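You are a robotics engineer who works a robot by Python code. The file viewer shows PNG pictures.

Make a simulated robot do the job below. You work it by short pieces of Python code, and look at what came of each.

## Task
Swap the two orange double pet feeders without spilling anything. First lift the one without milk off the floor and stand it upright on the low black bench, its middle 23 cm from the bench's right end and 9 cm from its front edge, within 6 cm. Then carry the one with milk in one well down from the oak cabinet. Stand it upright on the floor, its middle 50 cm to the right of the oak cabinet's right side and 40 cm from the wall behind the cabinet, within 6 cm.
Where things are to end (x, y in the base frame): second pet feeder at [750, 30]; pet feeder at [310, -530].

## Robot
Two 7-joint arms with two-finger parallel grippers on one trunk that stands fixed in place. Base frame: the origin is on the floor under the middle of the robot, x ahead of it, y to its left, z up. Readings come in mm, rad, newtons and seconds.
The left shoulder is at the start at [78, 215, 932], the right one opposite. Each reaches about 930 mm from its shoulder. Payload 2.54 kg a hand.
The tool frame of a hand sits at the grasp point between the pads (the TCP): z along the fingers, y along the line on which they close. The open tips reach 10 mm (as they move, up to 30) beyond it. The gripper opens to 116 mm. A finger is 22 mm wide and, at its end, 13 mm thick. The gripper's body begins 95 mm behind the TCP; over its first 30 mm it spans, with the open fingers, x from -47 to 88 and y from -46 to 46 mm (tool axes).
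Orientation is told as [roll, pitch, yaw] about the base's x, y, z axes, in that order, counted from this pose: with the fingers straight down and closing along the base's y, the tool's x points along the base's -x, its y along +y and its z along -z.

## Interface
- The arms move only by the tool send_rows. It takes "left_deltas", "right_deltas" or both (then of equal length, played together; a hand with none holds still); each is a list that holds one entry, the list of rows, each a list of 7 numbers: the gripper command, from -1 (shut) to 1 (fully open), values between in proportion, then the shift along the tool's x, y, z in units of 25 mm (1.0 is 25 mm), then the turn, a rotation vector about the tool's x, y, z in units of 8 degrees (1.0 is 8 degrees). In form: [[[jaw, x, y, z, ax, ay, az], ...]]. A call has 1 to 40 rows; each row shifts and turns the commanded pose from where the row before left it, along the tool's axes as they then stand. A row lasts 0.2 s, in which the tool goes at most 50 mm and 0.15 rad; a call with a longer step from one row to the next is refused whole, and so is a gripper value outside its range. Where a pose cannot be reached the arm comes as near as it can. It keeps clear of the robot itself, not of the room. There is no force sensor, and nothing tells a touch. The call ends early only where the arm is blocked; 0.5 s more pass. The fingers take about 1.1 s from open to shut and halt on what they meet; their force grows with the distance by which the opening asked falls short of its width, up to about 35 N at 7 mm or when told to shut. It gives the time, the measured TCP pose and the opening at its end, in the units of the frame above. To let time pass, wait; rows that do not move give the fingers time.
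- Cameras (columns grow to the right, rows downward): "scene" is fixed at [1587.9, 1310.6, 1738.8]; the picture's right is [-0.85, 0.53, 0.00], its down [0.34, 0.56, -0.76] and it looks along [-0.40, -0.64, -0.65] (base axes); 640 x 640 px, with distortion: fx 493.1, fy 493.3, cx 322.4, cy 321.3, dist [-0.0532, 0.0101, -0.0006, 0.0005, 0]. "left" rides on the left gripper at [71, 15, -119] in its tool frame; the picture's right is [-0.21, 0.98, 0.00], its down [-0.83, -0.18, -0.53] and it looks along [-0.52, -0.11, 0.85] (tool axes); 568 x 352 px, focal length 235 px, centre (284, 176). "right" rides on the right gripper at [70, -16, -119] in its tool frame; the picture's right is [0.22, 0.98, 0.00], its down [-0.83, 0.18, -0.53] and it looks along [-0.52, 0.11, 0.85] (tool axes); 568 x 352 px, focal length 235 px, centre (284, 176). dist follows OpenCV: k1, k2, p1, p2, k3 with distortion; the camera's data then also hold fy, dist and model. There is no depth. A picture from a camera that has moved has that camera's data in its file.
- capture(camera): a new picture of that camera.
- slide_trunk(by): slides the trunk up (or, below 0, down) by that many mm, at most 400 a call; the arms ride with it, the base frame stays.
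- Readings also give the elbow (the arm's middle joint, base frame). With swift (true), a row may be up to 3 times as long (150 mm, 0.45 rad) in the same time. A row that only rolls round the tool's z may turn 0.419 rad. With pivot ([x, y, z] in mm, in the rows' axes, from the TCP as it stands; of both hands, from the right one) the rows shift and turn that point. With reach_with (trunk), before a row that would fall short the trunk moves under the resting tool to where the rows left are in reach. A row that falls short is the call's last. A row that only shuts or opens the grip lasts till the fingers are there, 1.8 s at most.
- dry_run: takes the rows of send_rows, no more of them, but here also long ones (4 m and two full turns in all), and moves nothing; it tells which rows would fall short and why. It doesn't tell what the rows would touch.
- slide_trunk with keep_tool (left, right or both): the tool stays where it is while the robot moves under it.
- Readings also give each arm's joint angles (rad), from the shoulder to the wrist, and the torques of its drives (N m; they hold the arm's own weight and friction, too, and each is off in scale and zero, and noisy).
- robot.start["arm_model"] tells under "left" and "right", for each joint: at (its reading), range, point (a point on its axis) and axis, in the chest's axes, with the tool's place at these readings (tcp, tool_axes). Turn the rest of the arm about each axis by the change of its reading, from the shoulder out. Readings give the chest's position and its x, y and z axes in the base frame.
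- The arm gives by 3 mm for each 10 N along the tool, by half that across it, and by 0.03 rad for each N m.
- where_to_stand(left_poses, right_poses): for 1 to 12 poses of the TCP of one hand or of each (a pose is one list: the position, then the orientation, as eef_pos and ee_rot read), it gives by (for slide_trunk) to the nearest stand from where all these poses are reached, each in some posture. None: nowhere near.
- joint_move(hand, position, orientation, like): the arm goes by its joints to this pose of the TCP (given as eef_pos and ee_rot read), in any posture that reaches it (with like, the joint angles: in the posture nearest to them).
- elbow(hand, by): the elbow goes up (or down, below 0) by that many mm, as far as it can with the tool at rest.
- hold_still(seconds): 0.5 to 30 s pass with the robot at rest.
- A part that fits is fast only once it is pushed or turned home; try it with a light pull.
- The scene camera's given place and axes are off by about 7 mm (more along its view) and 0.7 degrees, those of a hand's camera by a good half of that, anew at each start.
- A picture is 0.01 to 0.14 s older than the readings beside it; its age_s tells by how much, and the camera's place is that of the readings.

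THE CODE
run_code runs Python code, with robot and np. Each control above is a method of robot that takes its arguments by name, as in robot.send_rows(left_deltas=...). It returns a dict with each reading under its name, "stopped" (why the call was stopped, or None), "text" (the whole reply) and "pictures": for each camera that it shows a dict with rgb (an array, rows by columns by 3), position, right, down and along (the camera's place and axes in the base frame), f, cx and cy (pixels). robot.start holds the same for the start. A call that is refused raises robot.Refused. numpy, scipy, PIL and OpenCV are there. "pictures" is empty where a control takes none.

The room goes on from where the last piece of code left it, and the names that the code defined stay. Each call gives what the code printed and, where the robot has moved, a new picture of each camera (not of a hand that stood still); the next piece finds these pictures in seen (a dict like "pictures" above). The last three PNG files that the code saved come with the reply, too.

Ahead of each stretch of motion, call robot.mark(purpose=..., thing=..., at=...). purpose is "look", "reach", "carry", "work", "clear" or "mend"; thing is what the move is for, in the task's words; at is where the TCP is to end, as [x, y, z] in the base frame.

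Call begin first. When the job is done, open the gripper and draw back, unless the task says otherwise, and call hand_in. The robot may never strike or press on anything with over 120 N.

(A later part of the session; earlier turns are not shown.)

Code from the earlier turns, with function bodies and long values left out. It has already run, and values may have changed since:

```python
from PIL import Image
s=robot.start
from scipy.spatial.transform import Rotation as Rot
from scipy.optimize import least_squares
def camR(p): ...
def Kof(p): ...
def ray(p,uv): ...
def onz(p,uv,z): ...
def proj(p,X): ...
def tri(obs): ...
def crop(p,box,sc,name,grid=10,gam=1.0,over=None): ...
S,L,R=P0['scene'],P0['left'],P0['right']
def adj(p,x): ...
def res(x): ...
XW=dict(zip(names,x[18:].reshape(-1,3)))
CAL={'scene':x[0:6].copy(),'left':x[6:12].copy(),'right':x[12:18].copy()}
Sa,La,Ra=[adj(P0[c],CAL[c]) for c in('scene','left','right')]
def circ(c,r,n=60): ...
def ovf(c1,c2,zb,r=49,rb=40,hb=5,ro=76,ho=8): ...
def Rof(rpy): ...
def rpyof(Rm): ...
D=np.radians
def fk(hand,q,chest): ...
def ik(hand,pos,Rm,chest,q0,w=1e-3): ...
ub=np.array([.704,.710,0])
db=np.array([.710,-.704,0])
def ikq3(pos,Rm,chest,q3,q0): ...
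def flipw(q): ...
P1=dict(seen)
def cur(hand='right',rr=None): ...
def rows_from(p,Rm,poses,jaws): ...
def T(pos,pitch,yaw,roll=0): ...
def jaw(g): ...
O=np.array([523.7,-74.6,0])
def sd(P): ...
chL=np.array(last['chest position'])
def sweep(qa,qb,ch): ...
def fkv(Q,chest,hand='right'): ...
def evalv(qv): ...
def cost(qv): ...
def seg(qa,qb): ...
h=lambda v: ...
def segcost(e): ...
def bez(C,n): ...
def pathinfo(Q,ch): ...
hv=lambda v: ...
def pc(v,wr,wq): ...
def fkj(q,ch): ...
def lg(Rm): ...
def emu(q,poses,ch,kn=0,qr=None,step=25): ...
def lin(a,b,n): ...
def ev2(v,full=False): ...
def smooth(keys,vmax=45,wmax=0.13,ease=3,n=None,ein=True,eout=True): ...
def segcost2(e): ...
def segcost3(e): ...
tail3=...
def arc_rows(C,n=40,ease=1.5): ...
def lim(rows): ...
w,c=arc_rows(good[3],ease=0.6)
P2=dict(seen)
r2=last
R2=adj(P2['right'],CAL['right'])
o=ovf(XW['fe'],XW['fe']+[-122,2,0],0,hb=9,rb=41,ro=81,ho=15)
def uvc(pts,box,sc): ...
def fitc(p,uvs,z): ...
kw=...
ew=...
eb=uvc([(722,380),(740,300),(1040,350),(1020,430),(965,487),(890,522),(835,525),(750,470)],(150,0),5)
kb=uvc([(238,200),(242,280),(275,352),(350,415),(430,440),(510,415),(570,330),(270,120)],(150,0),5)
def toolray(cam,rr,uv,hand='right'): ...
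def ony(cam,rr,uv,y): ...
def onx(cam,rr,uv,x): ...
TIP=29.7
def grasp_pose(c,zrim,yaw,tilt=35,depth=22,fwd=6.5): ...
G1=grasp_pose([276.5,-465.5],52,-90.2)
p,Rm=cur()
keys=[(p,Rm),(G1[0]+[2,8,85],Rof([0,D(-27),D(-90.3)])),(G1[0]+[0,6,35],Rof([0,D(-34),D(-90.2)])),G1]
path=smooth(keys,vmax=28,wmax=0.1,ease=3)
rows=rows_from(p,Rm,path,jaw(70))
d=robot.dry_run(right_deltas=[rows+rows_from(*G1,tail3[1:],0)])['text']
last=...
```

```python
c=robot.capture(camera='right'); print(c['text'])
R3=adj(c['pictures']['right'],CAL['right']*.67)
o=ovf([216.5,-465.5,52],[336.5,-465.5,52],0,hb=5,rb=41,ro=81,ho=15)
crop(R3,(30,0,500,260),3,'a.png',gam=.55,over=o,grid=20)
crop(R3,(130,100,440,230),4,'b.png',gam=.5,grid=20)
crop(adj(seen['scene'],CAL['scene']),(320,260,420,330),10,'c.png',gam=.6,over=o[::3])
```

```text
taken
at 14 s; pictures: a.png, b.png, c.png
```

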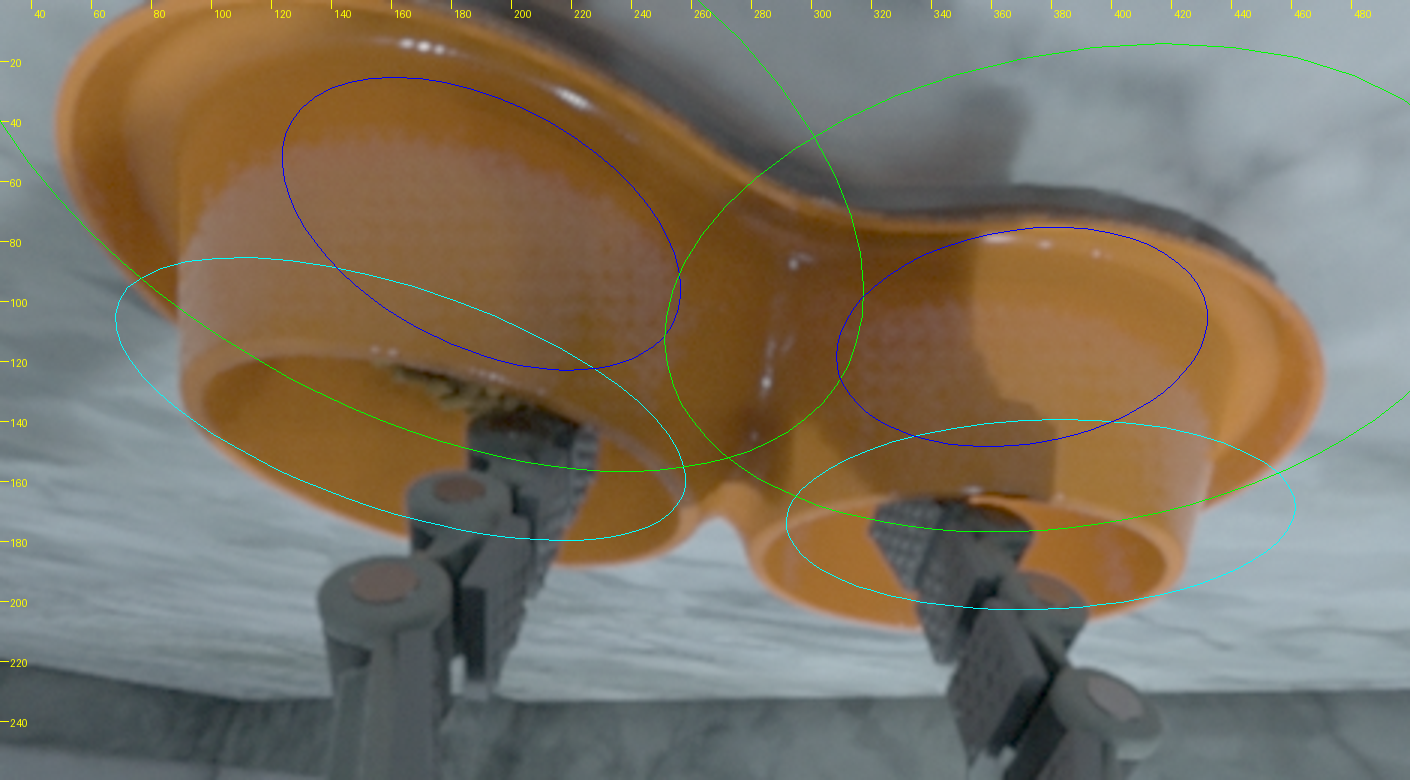

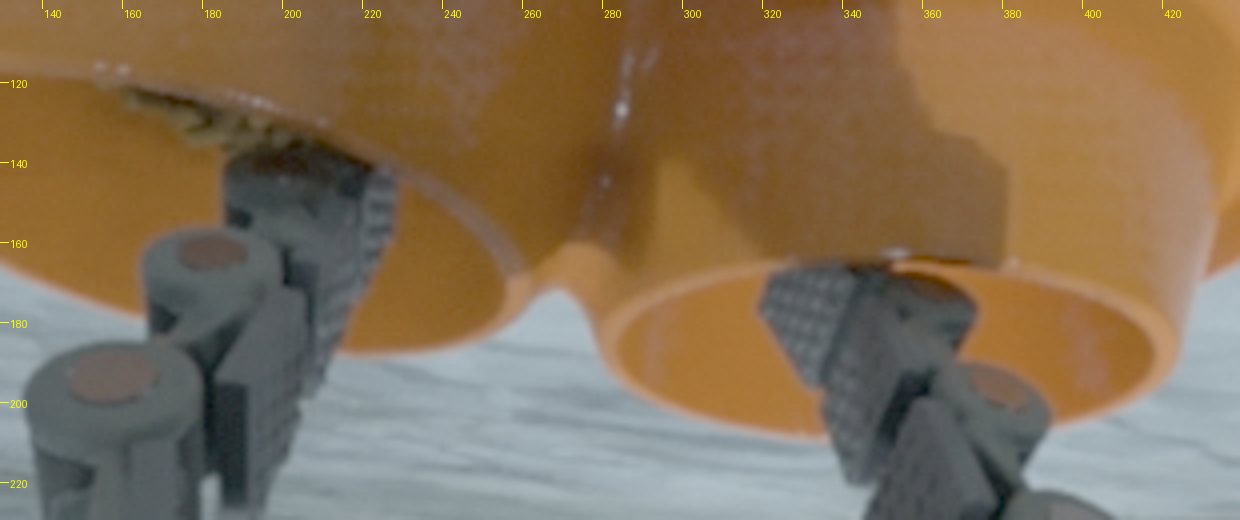

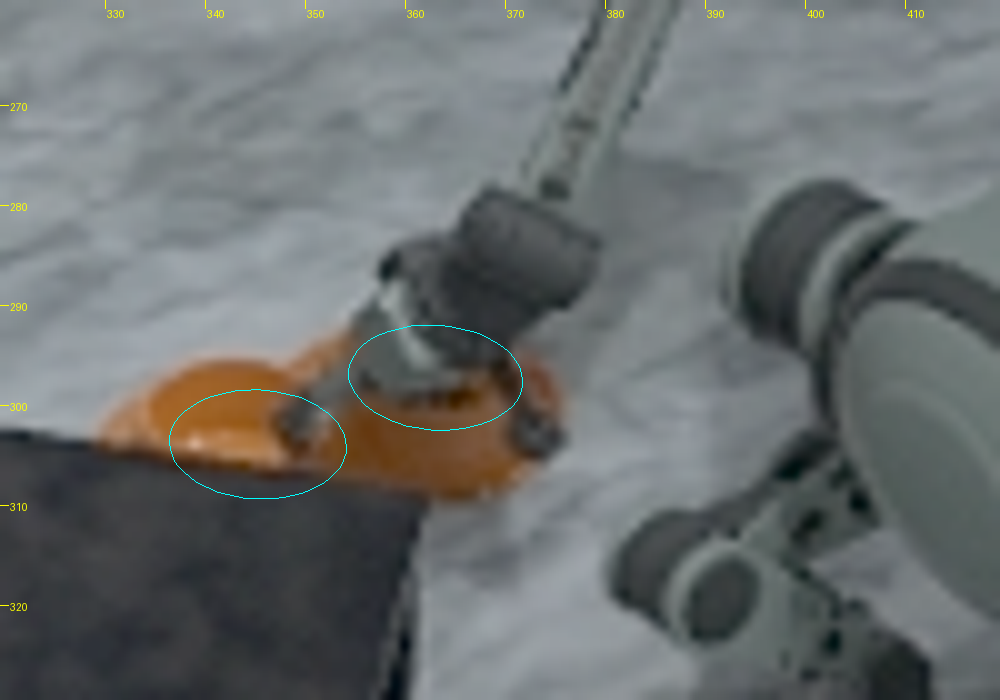

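```python
P3=dict(seen); P3['right']=c['pictures']['right']
crop(R3,(40,0,290,200),5,'a.png',gam=.5,grid=20)
crop(R3,(250,40,490,230),5,'b.png',gam=.5,grid=20)
a=crop(P3['right'],(290,130,430,260),6,None,gam=.45,grid=20); b=crop(P2['right'],(290,130,430,260),6,None,gam=.45,grid=20)
im=Image.new('RGB',(a.width*2,a.height)); im.paste(a,(0,0)); im.paste(b,(a.width,0)); im.save('c.png')
```

```text
at 14 s; pictures: a.png, b.png, c.png
```

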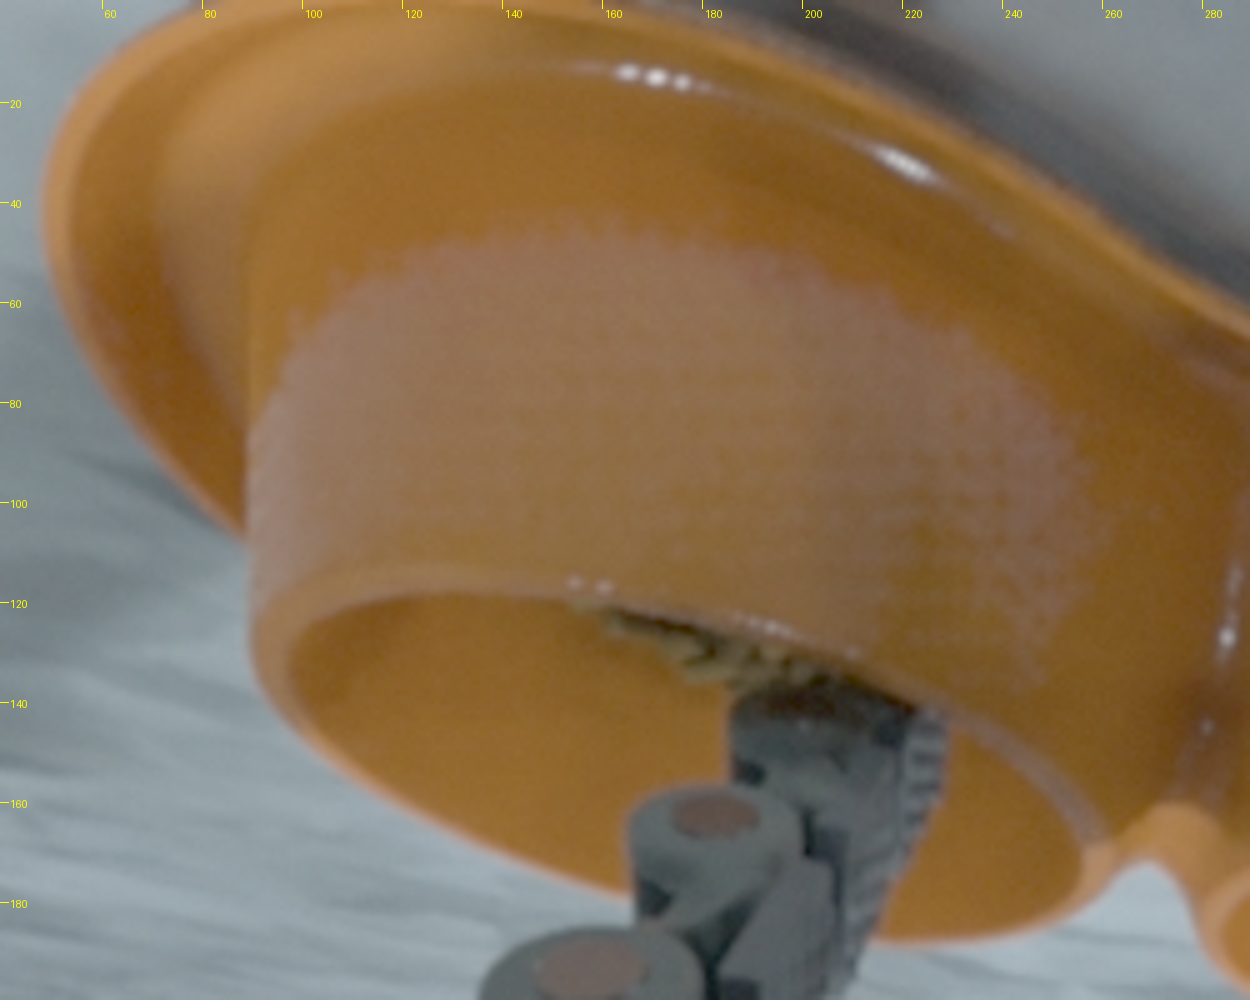

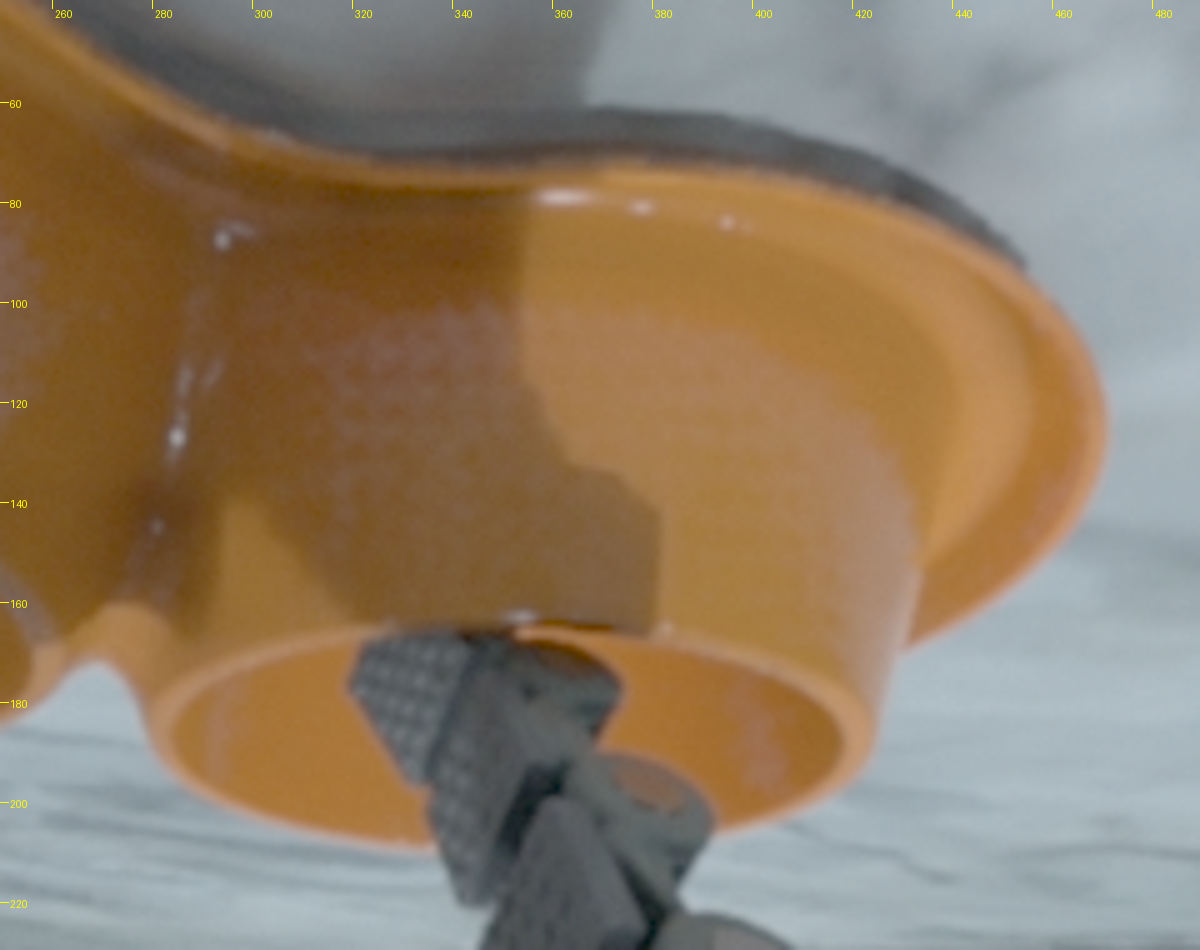

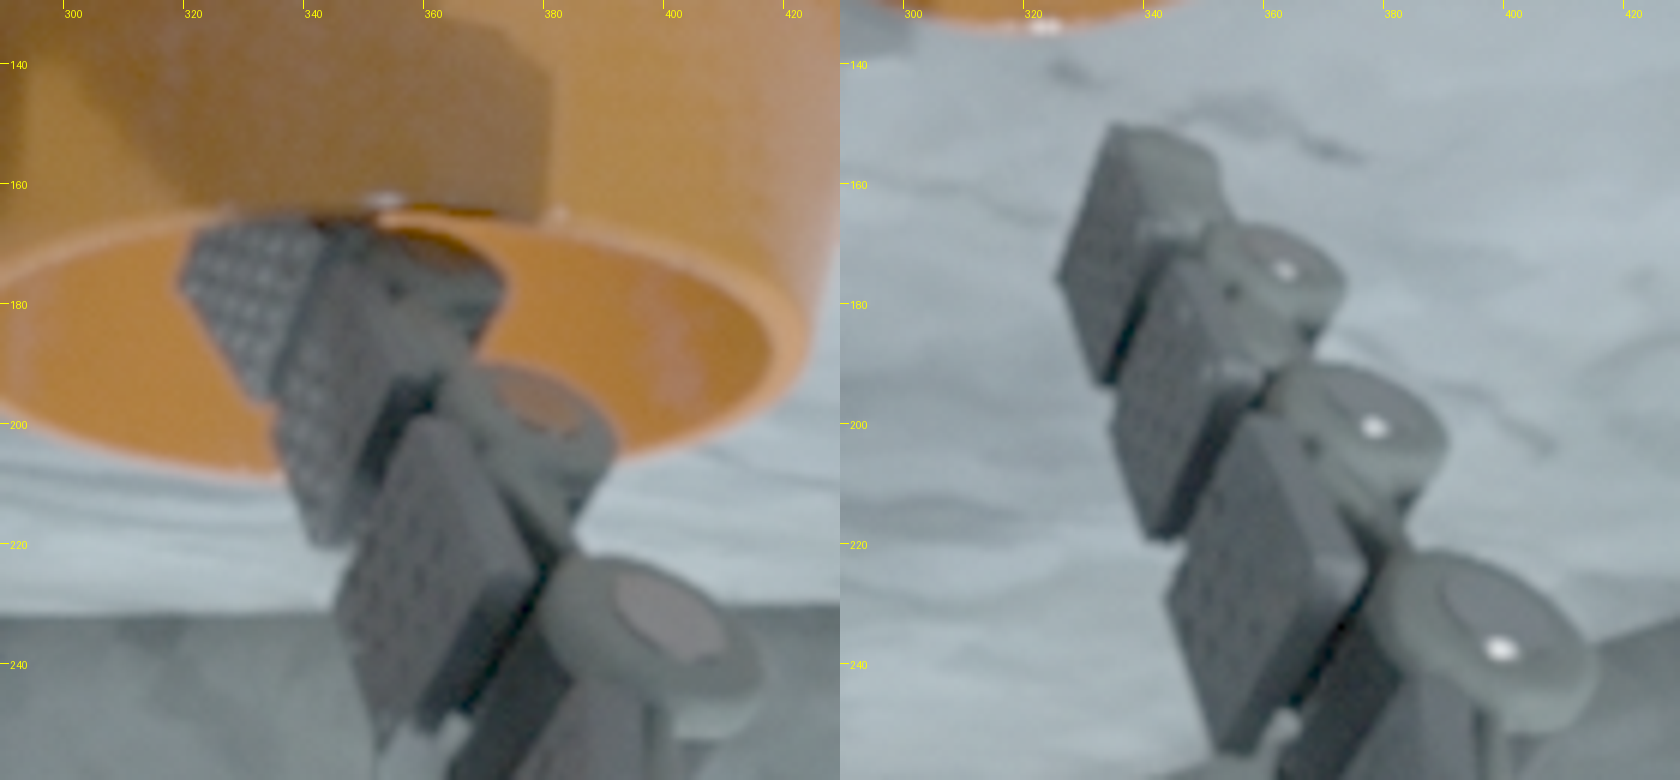

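```python
def fitpose(cam,rimA,rimB,lipA,lipB,x0,half=60,rr=49,hr=52,rl=81,hl=15,flat=False):
    def res(x):
        Rf=Rot.from_euler('xyz',x[3:6]).as_matrix(); r=[]
        for uvs,sx,rad,hh in ((rimA,-1,rr,hr),(rimB,1,rr,hr),(lipA,-1,rl,hl),(lipB,1,rl,hl)):
            if not len(uvs): continue
            C=circ([sx*half,0,hh],rad,1500)@Rf.T+x[:3]; q=proj(cam,C); tg=np.gradient(q,axis=0); tg/=np.linalg.norm(tg,axis=1)[:,None]
            for uv in uvs:
                dd=q-np.array(uv); i=np.argmin((dd**2).sum(1)); r.append(dd[i,0]*tg[i,1]-dd[i,1]*tg[i,0])
        if flat: r+=[x[3]*1e4,x[4]*1e4]
        return np.array(r)
    o=least_squares(res,x0,x_scale=[1,1,1,.01,.01,.01],diff_step=None,loss='soft_l1'); return o.x,np.sqrt(np.mean(o.fun**2))
rimA=uvc([(288,685),(320,630),(400,598),(500,592),(600,603),(700,626),(800,658),(950,730),(1040,800),(1085,862),(330,745),(450,818),(600,882),(920,930)],(40,0),5)
rimB=uvc([(172,735),(210,685),(300,645),(600,637),(700,655),(800,698),(845,745),(800,793),(730,820),(400,838),(280,815),(200,775)],(250,40),5)
lipA=uvc([(45,215),(70,110),(130,45),(200,10),(75,345),(140,440),(220,522),(800,35),(900,80),(1000,145)],(40,0),5)
lipB=uvc([(1108,425),(1085,335),(1020,272),(900,203),(750,170),(620,160),(1070,530),(980,610)],(250,40),5)
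for k in (0,.67,1):
    cam=adj(P3['right'],CAL['right']*k)
    x,e=fitpose(cam,rimA,rimB,lipA,lipB,np.array([276,-488,0,0,0,-.1])); print(k,x[:3],np.degrees(x[3:]),e)
    x,e=fitpose(cam,rimA,rimB,[],[],np.array([276,-488,0,0,0,-.1])); print('   rims only',x[:3],np.degrees(x[3:]),e)
xf,e=fitpose(R3,rimA,rimB,lipA,lipB,np.array([276,-488,0,0,0,-.1]))
def ovp(x):
    Rf=Rot.from_euler('xyz',x[3:6]).as_matrix()
    return [(circ([sx*60,0,hh],rad)@Rf.T+x[:3],col) for sx in(-1,1) for hh,rad,col in ((52,49,'cyan'),(15,81,'lime'))]
crop(R3,(30,0,500,260),3,'a.png',gam=.55,over=ovp(xf),grid=20)
crop(adj(P3['scene'],CAL['scene']),(320,260,420,330),10,'c.png',gam=.6,over=ovp(xf))
pt,Rt=cur(); Rf=Rot.from_euler('xyz',xf[3:6]).as_matrix()
for y in (35,48,-35,-48):
    print(y,[(Rf.T@(pt+Rt@[xx,y,zz]-xf[:3])).round() for xx,zz in ((11,24.5),(-11,24.5),(11,0))])
```

```text
0 [ 273.819 -488.638   -0.389] [ 1.007  0.904 -4.764] 1.7521379713140253
   rims only [ 273.588 -490.797   -1.096] [ 1.06   0.635 -4.817] 0.7453322113519969
0.67 [ 276.377 -490.672   -1.273] [ 0.95   0.565 -4.651] 1.7521267285902757
   rims only [ 276.154 -492.832   -1.978] [ 1.003  0.296 -4.703] 0.745332845537429
1 [ 277.636 -491.672   -1.706] [ 0.921  0.398 -4.594] 1.7521219324049888
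   rims only [ 277.417 -493.834   -2.41 ] [ 0.975  0.129 -4.647] 0.74533320197967
35 [array([37., 30., 34.]), array([38., 12., 47.]), array([35., 44., 54.])]
48 [array([50., 31., 35.]), array([51., 13., 48.]), array([48., 45., 54.])]
-35 [array([-33.,  25.,  33.]), array([-32.,   7.,  46.]), array([-35.,  39.,  52.])]
-48 [array([-46.,  24.,  32.]), array([-45.,   6.,  46.]), array([-48.,  38.,  52.])]
at 14 s; pictures: a.png, c.png
```

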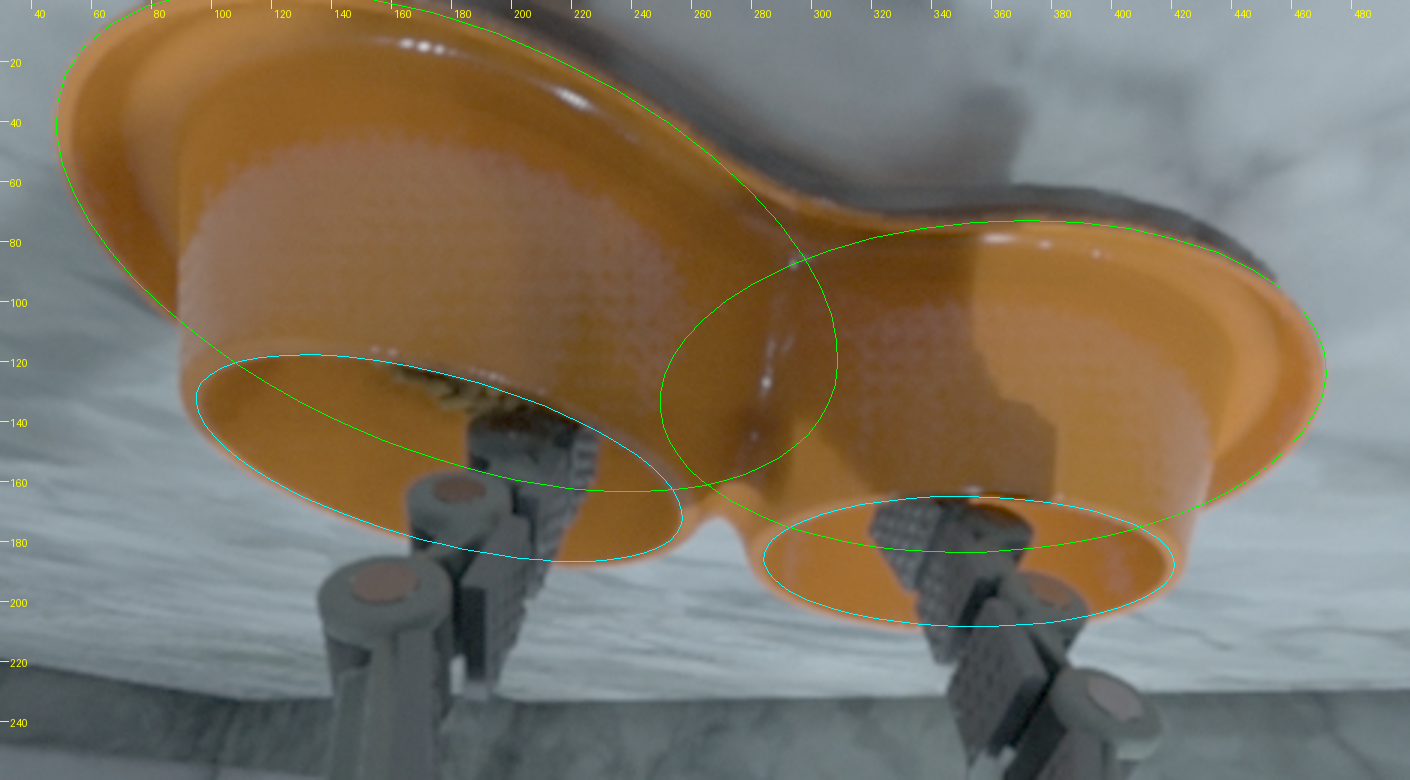

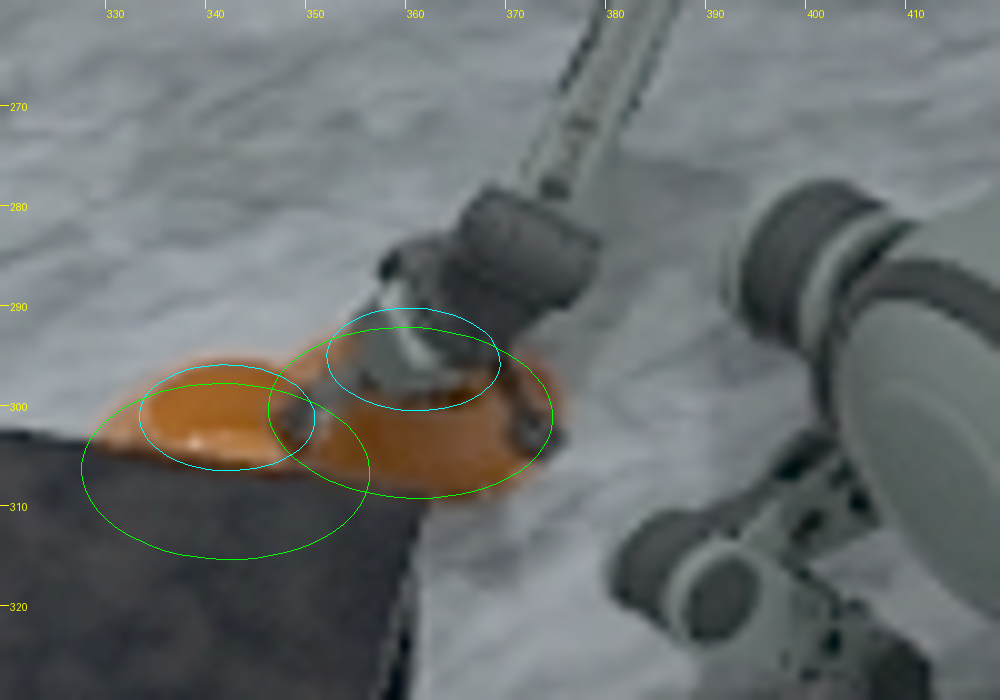

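```python
def apply_rows(pose,rows):
    p_,R_=pose[0].copy(),pose[1].copy()
    for r_ in rows:
        p_=p_+R_@np.array(r_[1:4])*25; R_=R_@Rot.from_rotvec(np.array(r_[4:])*D(8)).as_matrix()
    return p_,R_
CMD=apply_rows(w[-1],rows); print('cmd',CMD[0],rpyof(CMD[1]))
def rep():
    pm,Rm_=cur(); print('meas',pm,np.degrees(rpyof(Rm_)).round(2),'err',(pm-CMD[0]).round(1),'roterr',lg(Rm_@CMD[1].T).round(3),'gap',last['right_finger_gap'],'tq',last['right_joint torques'],'q',last['right_joint angles'],'stopped',last['stopped'],'t',last['t'])
def go(path,jaws,check=True):
    global CMD,last
    rows=rows_from(*CMD,path,jaws)
    if check:
        d=robot.dry_run(right_deltas=[rows])['text']
        if 'every' not in d: print(d); return False
    last=robot.send_rows(right_deltas=[rows]); CMD=apply_rows(CMD,rows); rep(); return True
G1=grasp_pose([276.3,-491.5],52,-94.7); print(G1[0])
Ra0=CMD[1]
keys=[CMD,(CMD[0]+[0,1,8],Ra0),(G1[0]+[0,12,9],Rof([0,D(-35),D(-93)])),(G1[0]+[0,0,4],G1[1])]
path=smooth(keys,vmax=6,wmax=.05,ease=1.5); print(np.array([a for a,b in path]).round(1))
robot.mark(purpose="mend",thing="second pet feeder (the one without milk)",at=path[-1][0].round().tolist())
go(path,jaw(70))
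```

```text
cmd [ 276.412 -458.054   54.706] [-0.001 -0.613 -1.577]
[ 277.163 -481.      54.329]
[[ 276.4 -457.3   57.6]
 [ 276.4 -457.4   63.4]
 [ 276.8 -462.4   64.8]
 [ 277.1 -467.7   63.7]
 [ 277.3 -473.1   61.9]
 [ 277.2 -478.4   59.6]
 [ 277.2 -481.    58.3]]
meas [ 278.5 -479.2   58.8] [  0.29 -34.84 -94.54] err [1.3 1.8 0.5] roterr [ 0.003 -0.004  0.006] gap 69.8 tq [3.88, 8.73, 3.94, 3.91, -0.73, -0.59, -0.04] q [-0.145, 0.677, -0.614, 1.323, 0.012, -1.22, 2.332] stopped None t 15.6
at 16 s; pictures: scene, right
```

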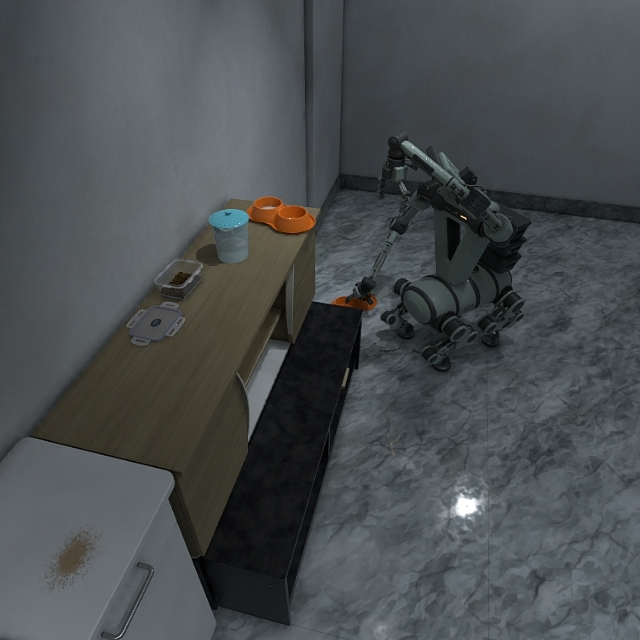

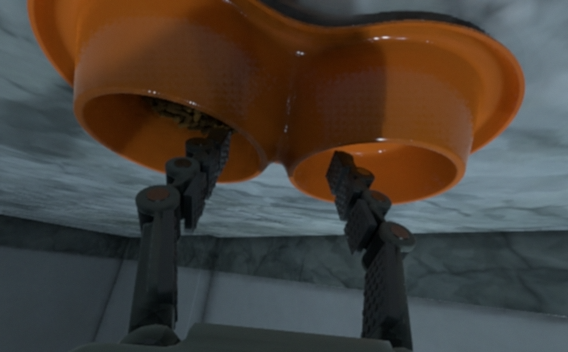

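```python
P4=dict(seen); CR=CAL['right']*.67; R4=adj(P4['right'],CR)
crop(R4,(20,0,540,260),3,'a.png',gam=.55,over=ovp(np.array([276.3,-491.5,0,0,0,D(-4.7)])),grid=20)
cw=np.array([276.3,-491.5])-60*np.array([np.cos(D(-4.7)),np.sin(D(-4.7))])
crop(R4,(120,80,270,190),8,'b.png',gam=.45,over=[(circ([*cw,z],40+.18*z),col) for z,col in((10,'blue'),(15,'lime'),(20,'red'))],grid=20)
```

```text
at 16 s; pictures: a.png, b.png
```

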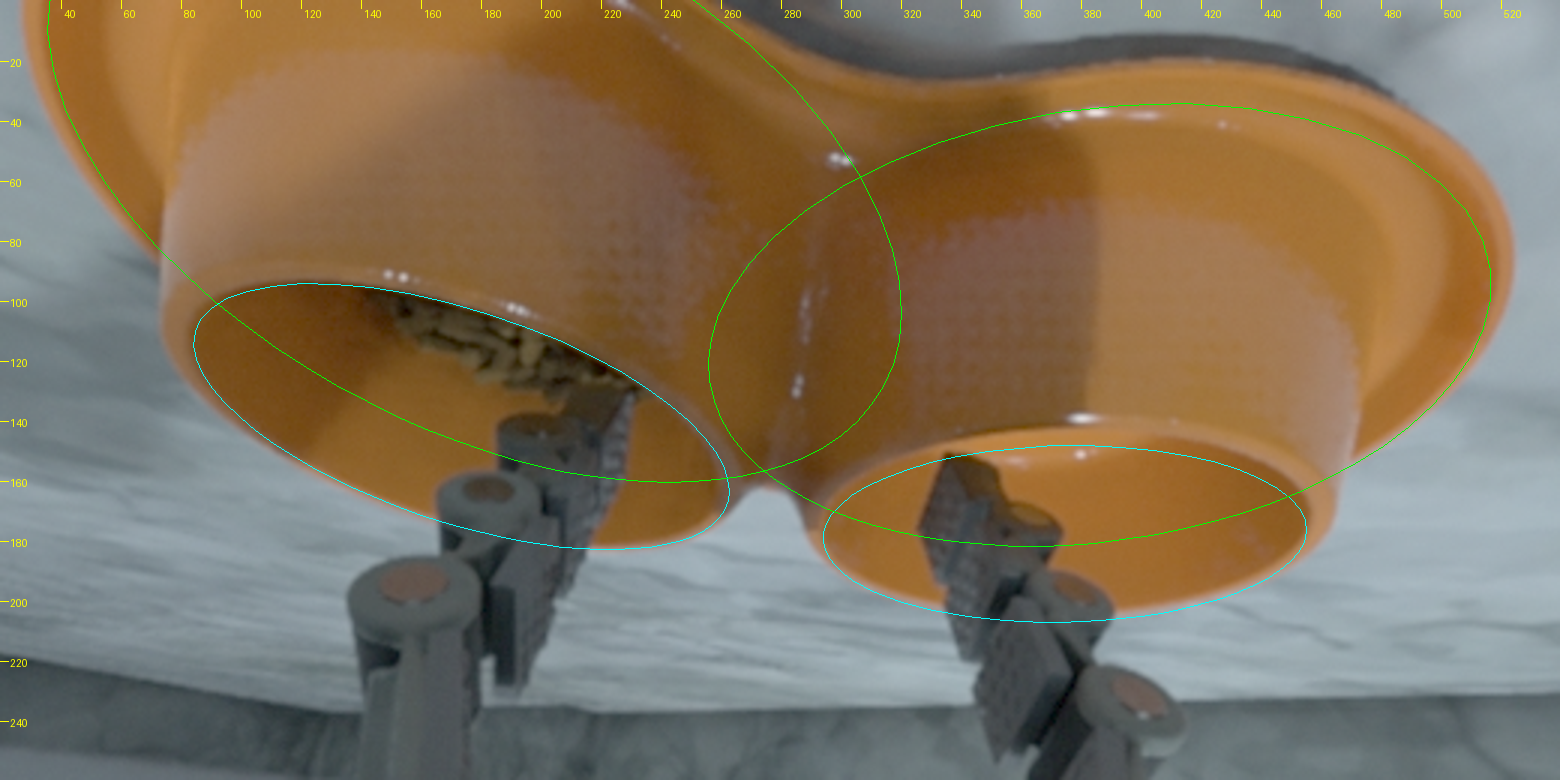

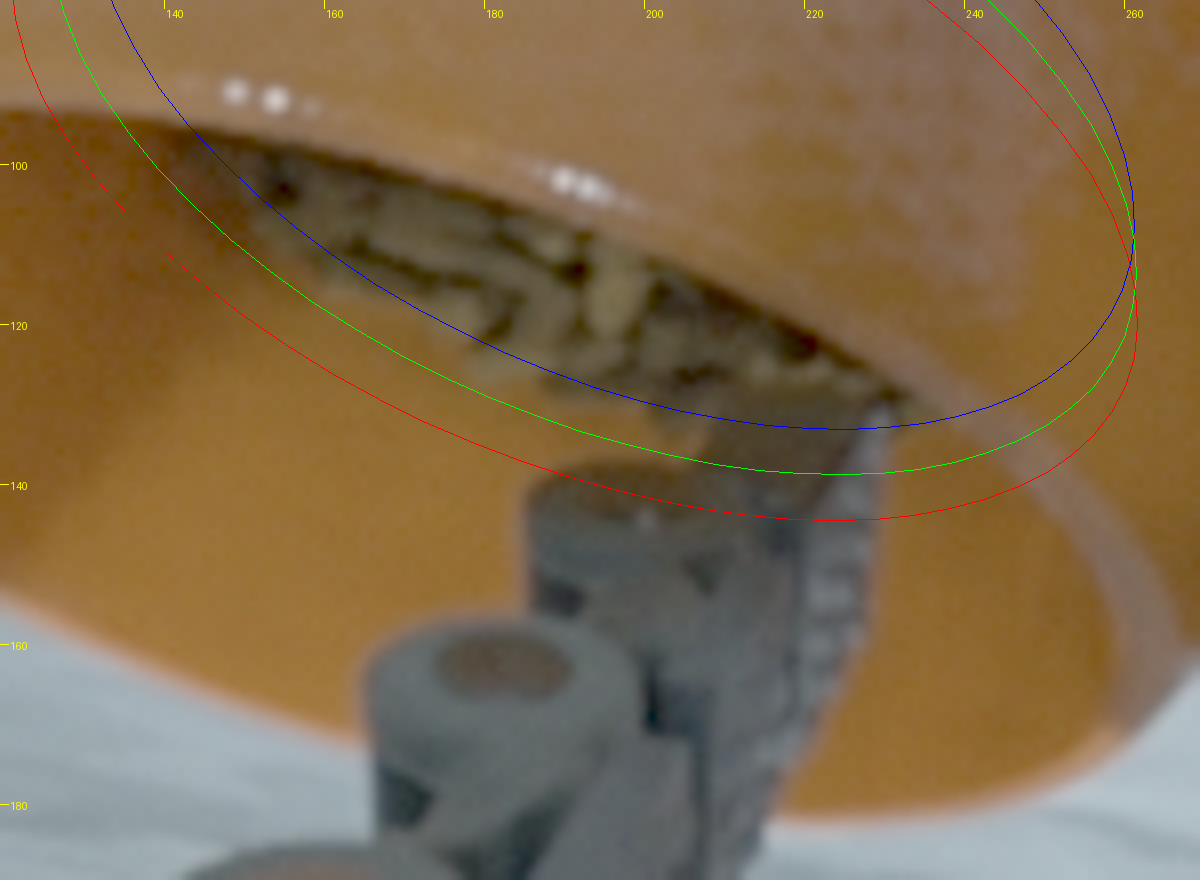

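```python
rimA=uvc([(195,345),(230,300),(310,283),(420,297),(530,331),(650,395),(728,485),(700,527),(620,547),(400,500),(290,447),(220,392)],(20,0),3)
rimB=uvc([(826,520),(870,478),(960,445),(1080,429),(1200,440),(1290,478),(1319,520),(1280,570),(1150,605),(900,590),(845,560)],(20,0),3)
xf,e=fitpose(R4,rimA,rimB,[],[],np.array([276,-491,0,0,0,-.06])); print(xf[:3],np.degrees(xf[3:]),e)
xg,e=fitpose(R4,rimA,rimB,[],[],np.array([276,-491,0,0,0,-.06]),flat=True); print(xg[:3],np.degrees(xg[3:]),e)
G1=grasp_pose(xg[:2],52,-90+np.degrees(xg[5])); print(G1[0])
err=cur()[0]-CMD[0]
tgt=(G1[0]-err*.7,G1[1]); print(tgt[0],CMD[0])
if np.linalg.norm(tgt[0]-CMD[0])<12:
    path=lin(CMD,tgt,2)
    robot.mark(purpose="reach",thing="second pet feeder (the one without milk)",at=G1[0].round().tolist())
    go(path+[tgt]*6,[jaw(70),jaw(62),jaw(53),jaw(45),jaw(38),jaw(31),jaw(20),-1])
```

```text
[ 275.988 -489.263   -1.15 ] [ 0.954 -0.032 -2.543] 0.610080928287728
[ 275.952 -490.465   -0.932] [ 0.    -0.    -2.528] 0.8357551648895594
[ 276.417 -479.94    54.329]
[ 275.481 -481.2     53.999] [ 277.163 -481.      58.329]
meas [ 276.2 -479.8   52.4] [  0.17 -34.89 -92.93] err [ 0.7  1.4 -1.6] roterr [ 0.002 -0.003 -0.005] gap 35.3 tq [4.25, 8.97, 3.97, 3.9, -0.69, -0.64, -0.01] q [-0.15, 0.677, -0.623, 1.311, -0.005, -1.192, 2.325] stopped None t 18.4
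at 18 s; pictures: scene, right
```

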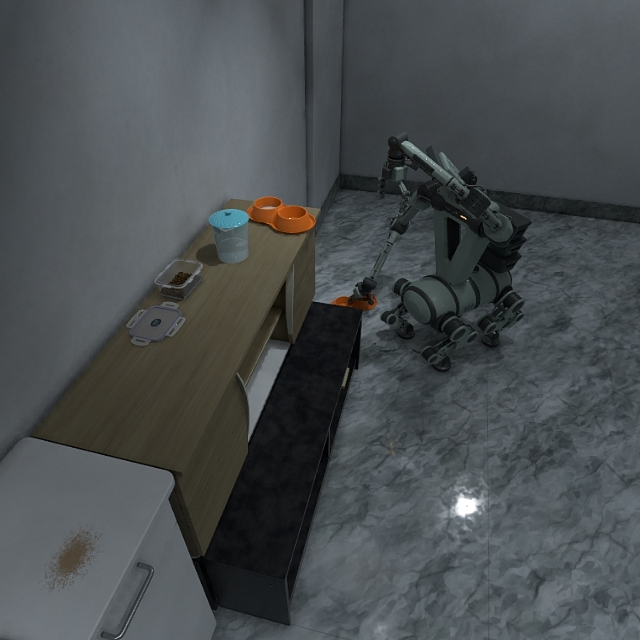

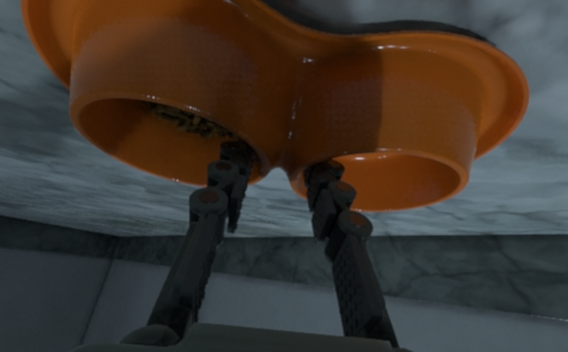

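```python
P5=dict(seen); r5=last; GC=CMD
robot.mark(purpose="carry",thing="second pet feeder (the one without milk)",at=[745,30,412])
path=[(GC[0]+[0,0,z],GC[1]) for z in (3,10,21,33,42,45)]
go(path,-1)
```

```text
meas [ 275.4 -478.3   97.7] [  0.29 -34.78 -92.88] err [-0.1  2.9 -1.3] roterr [ 0.004 -0.004 -0.003] gap 35.3 tq [3.43, 9.52, 4.33, 4.45, -0.89, -0.86, 0.0] q [-0.216, 0.761, -0.572, 1.506, 0.037, -1.299, 2.313] stopped None t 20.0
at 20 s; pictures: scene, right
```

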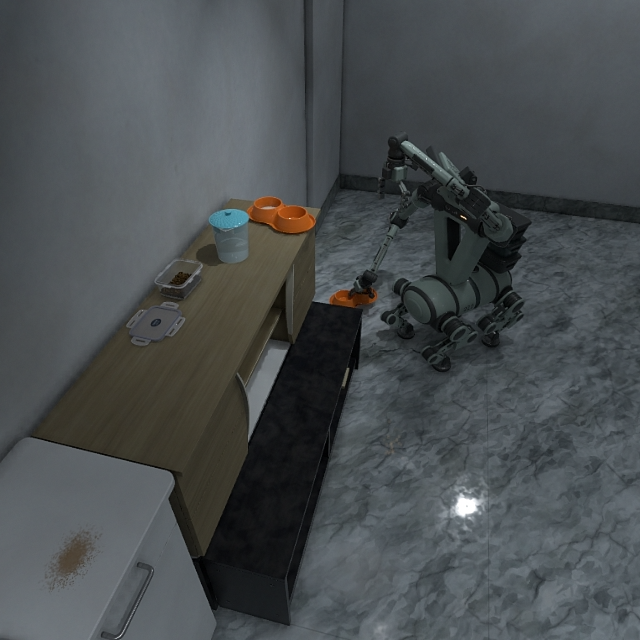

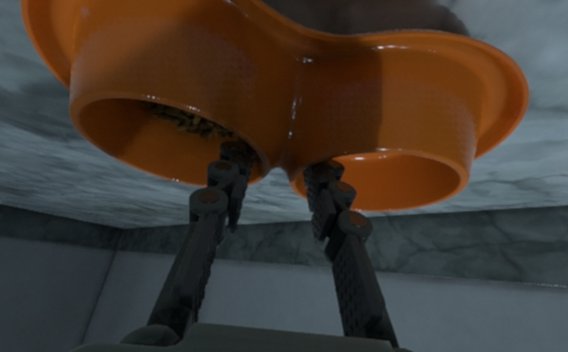

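```python
P6=dict(seen)
L1=adj(P1['left'],CAL['left']); R1=adj(P1['right'],CAL['right'])
def W(s_,d_,z): return O+s_*ub+d_*db+np.array([0,0,z])
ov=[([W(0,0,358),W(1195,0,358),W(1195,236,358),W(0,236,358),W(0,0,358)],'lime'),([W(28,190,838),W(28,190,358),W(1195,190,358),W(1195,190,838),W(28,190,838)],'red'),([W(233,87,358)],'cyan')]
crop(L1,(190,50,440,320),4,'a.png',gam=.5,grid=20,over=ov)
crop(R1,(300,80,440,240),7,'b.png',gam=.5,grid=20,over=ov)
crop(Sa,(250,190,380,400),6,'c.png',gam=.5,grid=20,over=ov)
```

```text
at 20 s; pictures: a.png, b.png, c.png
```

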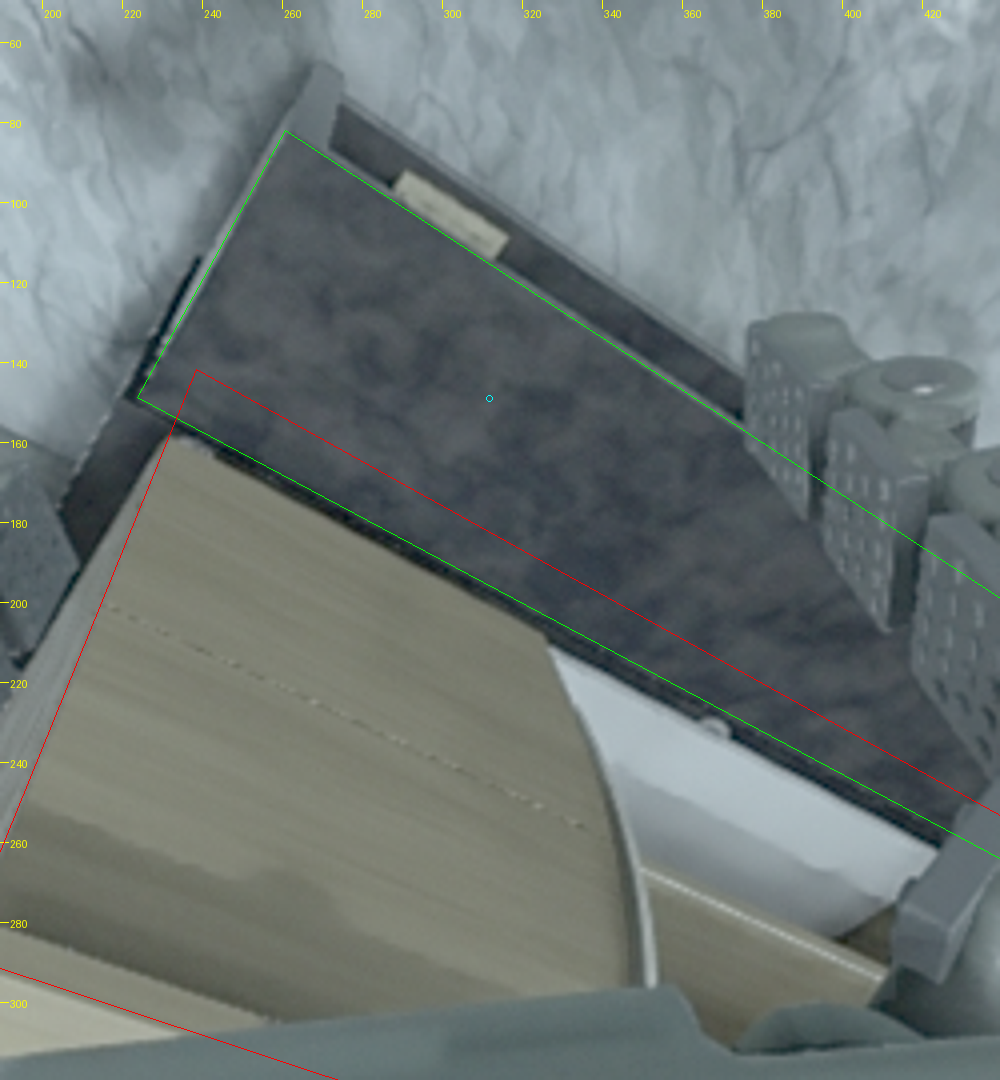

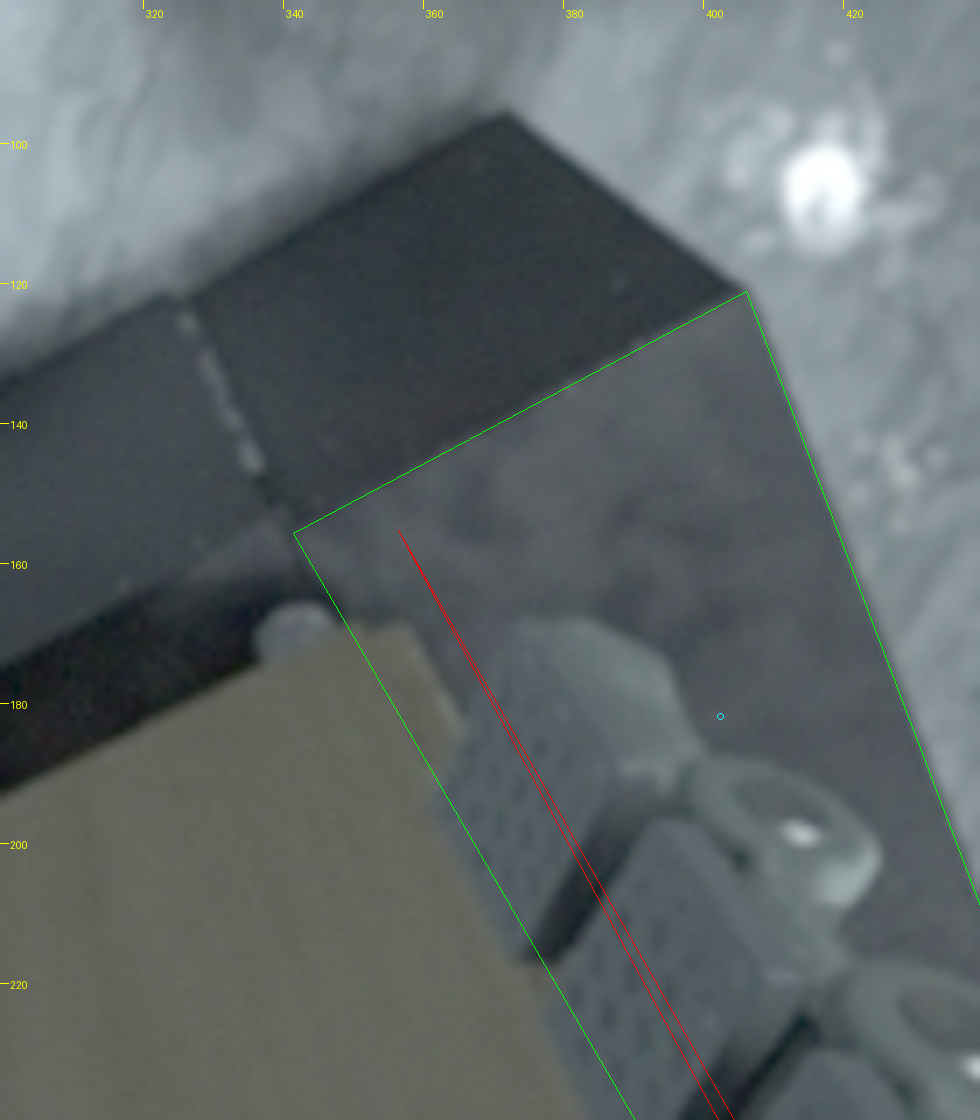

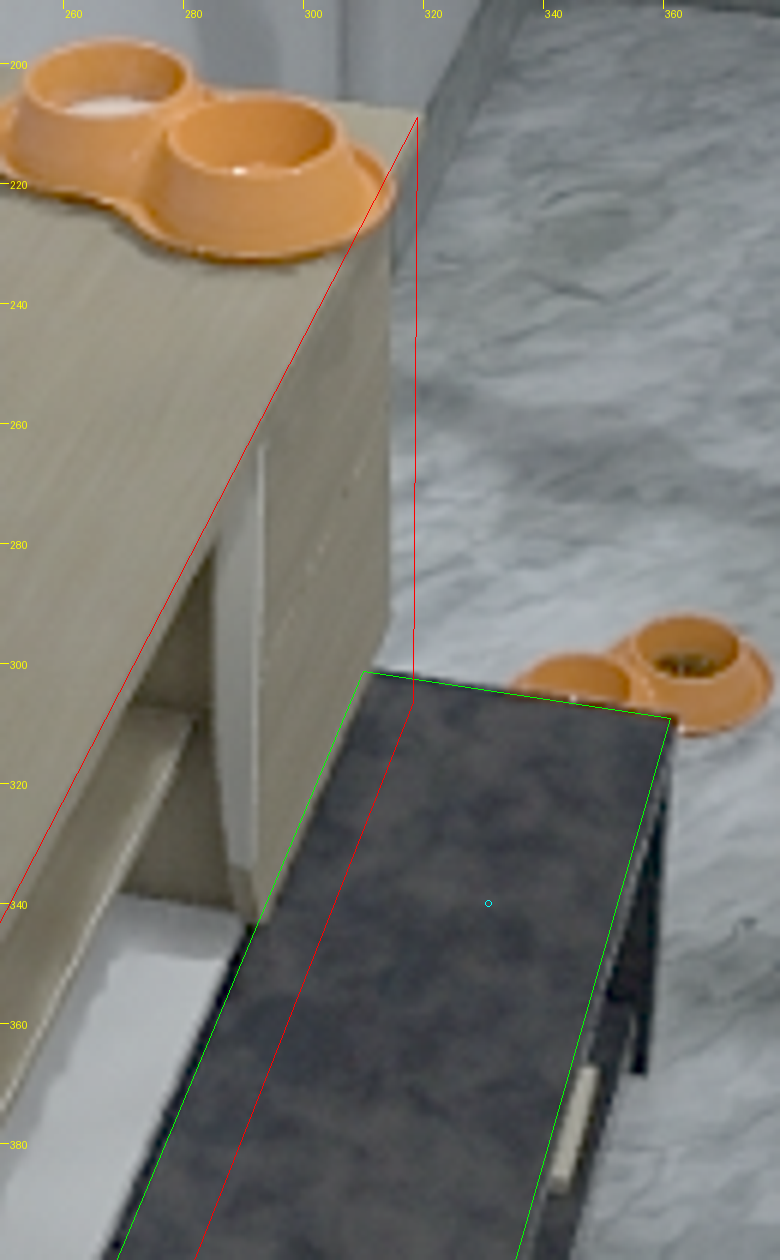

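```python
R6=adj(P6['right'],CR)
door=tri([(La,(240,135)),(Ra,(346,148)),(L1,(232,158)),(R1,(358,169)),(Sa,(314,293))]); print('door corner',sd(door[0]),door[1])
b=tri([(La,(265.5,72)),(Ra,(386.5,106)),(L1,(260.3,82.5)),(R1,(406,121.5)),(Sa,(362.3,308.8))]); print('bench corner',b)
# feeder in the tool frame
pm,Rm_=cur('right',r5); FC=Rm_.T@(np.array([xg[0],xg[1],0])-pm); print('centre in tool',FC)
FP=np.vstack([circ([sx*60,0,z],rad,16) for sx in(-1,1) for z,rad in((0,76),(15,82),(52,53))])
Rf=Rot.from_euler('z',xg[5]).as_matrix(); FPt=(FP@Rf.T+[xg[0],xg[1],0]-pm)@Rm_
def boxd(Z,lo,hi): return np.linalg.norm(np.maximum(np.maximum(np.array(lo)-Z,Z-np.array(hi)),0),axis=-1).min()
def clear(path,pts):
    out=[]
    for a,b_ in path:
        Z=sd(a+pts@b_.T); out.append([boxd(Z,[-5,0,0],[1200,600,358]),min(boxd(Z,[22,210,420],[1200,560,838]),boxd(Z,[22,186,815],[1200,560,838])),565-Z[:,1].max()])
    return np.array(out)
def FT(s_,d_,z,yaw):
    Rg=Rof([0,D(-35),D(yaw)]); return W(s_,d_,z)-Rg@FC,Rg
qn=np.array(last['right_joint angles'])
for yawE,sE in ((-45,215),(-40,222),(-37,228),(-35,230)):
    keys=[CMD,FT(-380,105,230,-88),FT(-215,90,385,-72),FT(-30,78,425,-56),FT(150,82,405,yawE-2),FT(sE,88,372,yawE)]
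    path=smooth(keys,vmax=30,wmax=.06,ease=4); endp=[FT(sE,88,356,yawE)]
    cl=clear(path,FPt); em=emu(qn,path+endp,chL)
    print(yawE,len(path),'clear',cl[:-6].min(0).round(),cl[-1].round(),robot.dry_run(right_deltas=[rows_from(*CMD,path+endp,-1)])['text'][:200])
    print('   ',em[-1][0],min(e[0][5] for e in em),max(e[1] for e in em))
```

```text
door corner [ 30.466 208.265 434.55 ] [array([1.4, 0.5]), array([-0.4, -0.9]), array([-0.1,  0.6]), array([-0.4,  0. ]), array([ 0.4, -0.4])]
bench corner (array([522.705, -75.026, 360.302]), [array([ 0. , -0.3]), array([0. , 0.2]), array([ 0.3, -0.5]), array([ 0.4, -0.5]), array([-0.8, -0.1])])
centre in tool [21.229  0.151 49.08 ]
-45 36 clear [ 53.  38. 322.] [ 14.  52. 395.] every row is in reach
    [ 1.275 -0.228 -1.537  0.599  0.708 -1.457  1.723] -2.00713 61.582155910775604
-40 37 clear [ 53.  38. 322.] [ 14.  48. 390.] every row is in reach
    [ 1.276 -0.195 -1.548  0.659  0.709 -1.425  1.674] -2.00713 62.18631359653947
-37 38 clear [ 53.  37. 322.] [ 14.  46. 387.] every row is in reach
    [ 1.277 -0.187 -1.551  0.672  0.71  -1.398  1.636] -2.00713 64.00429680683162
-35 38 clear [ 52.  38. 322.] [ 14.  44. 385.] every row is in reach
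    [ 1.277 -0.171 -1.556  0.7    0.711 -1.385  1.617] -2.00713 62.905580066305525
at 20 s; pictures: scene
```

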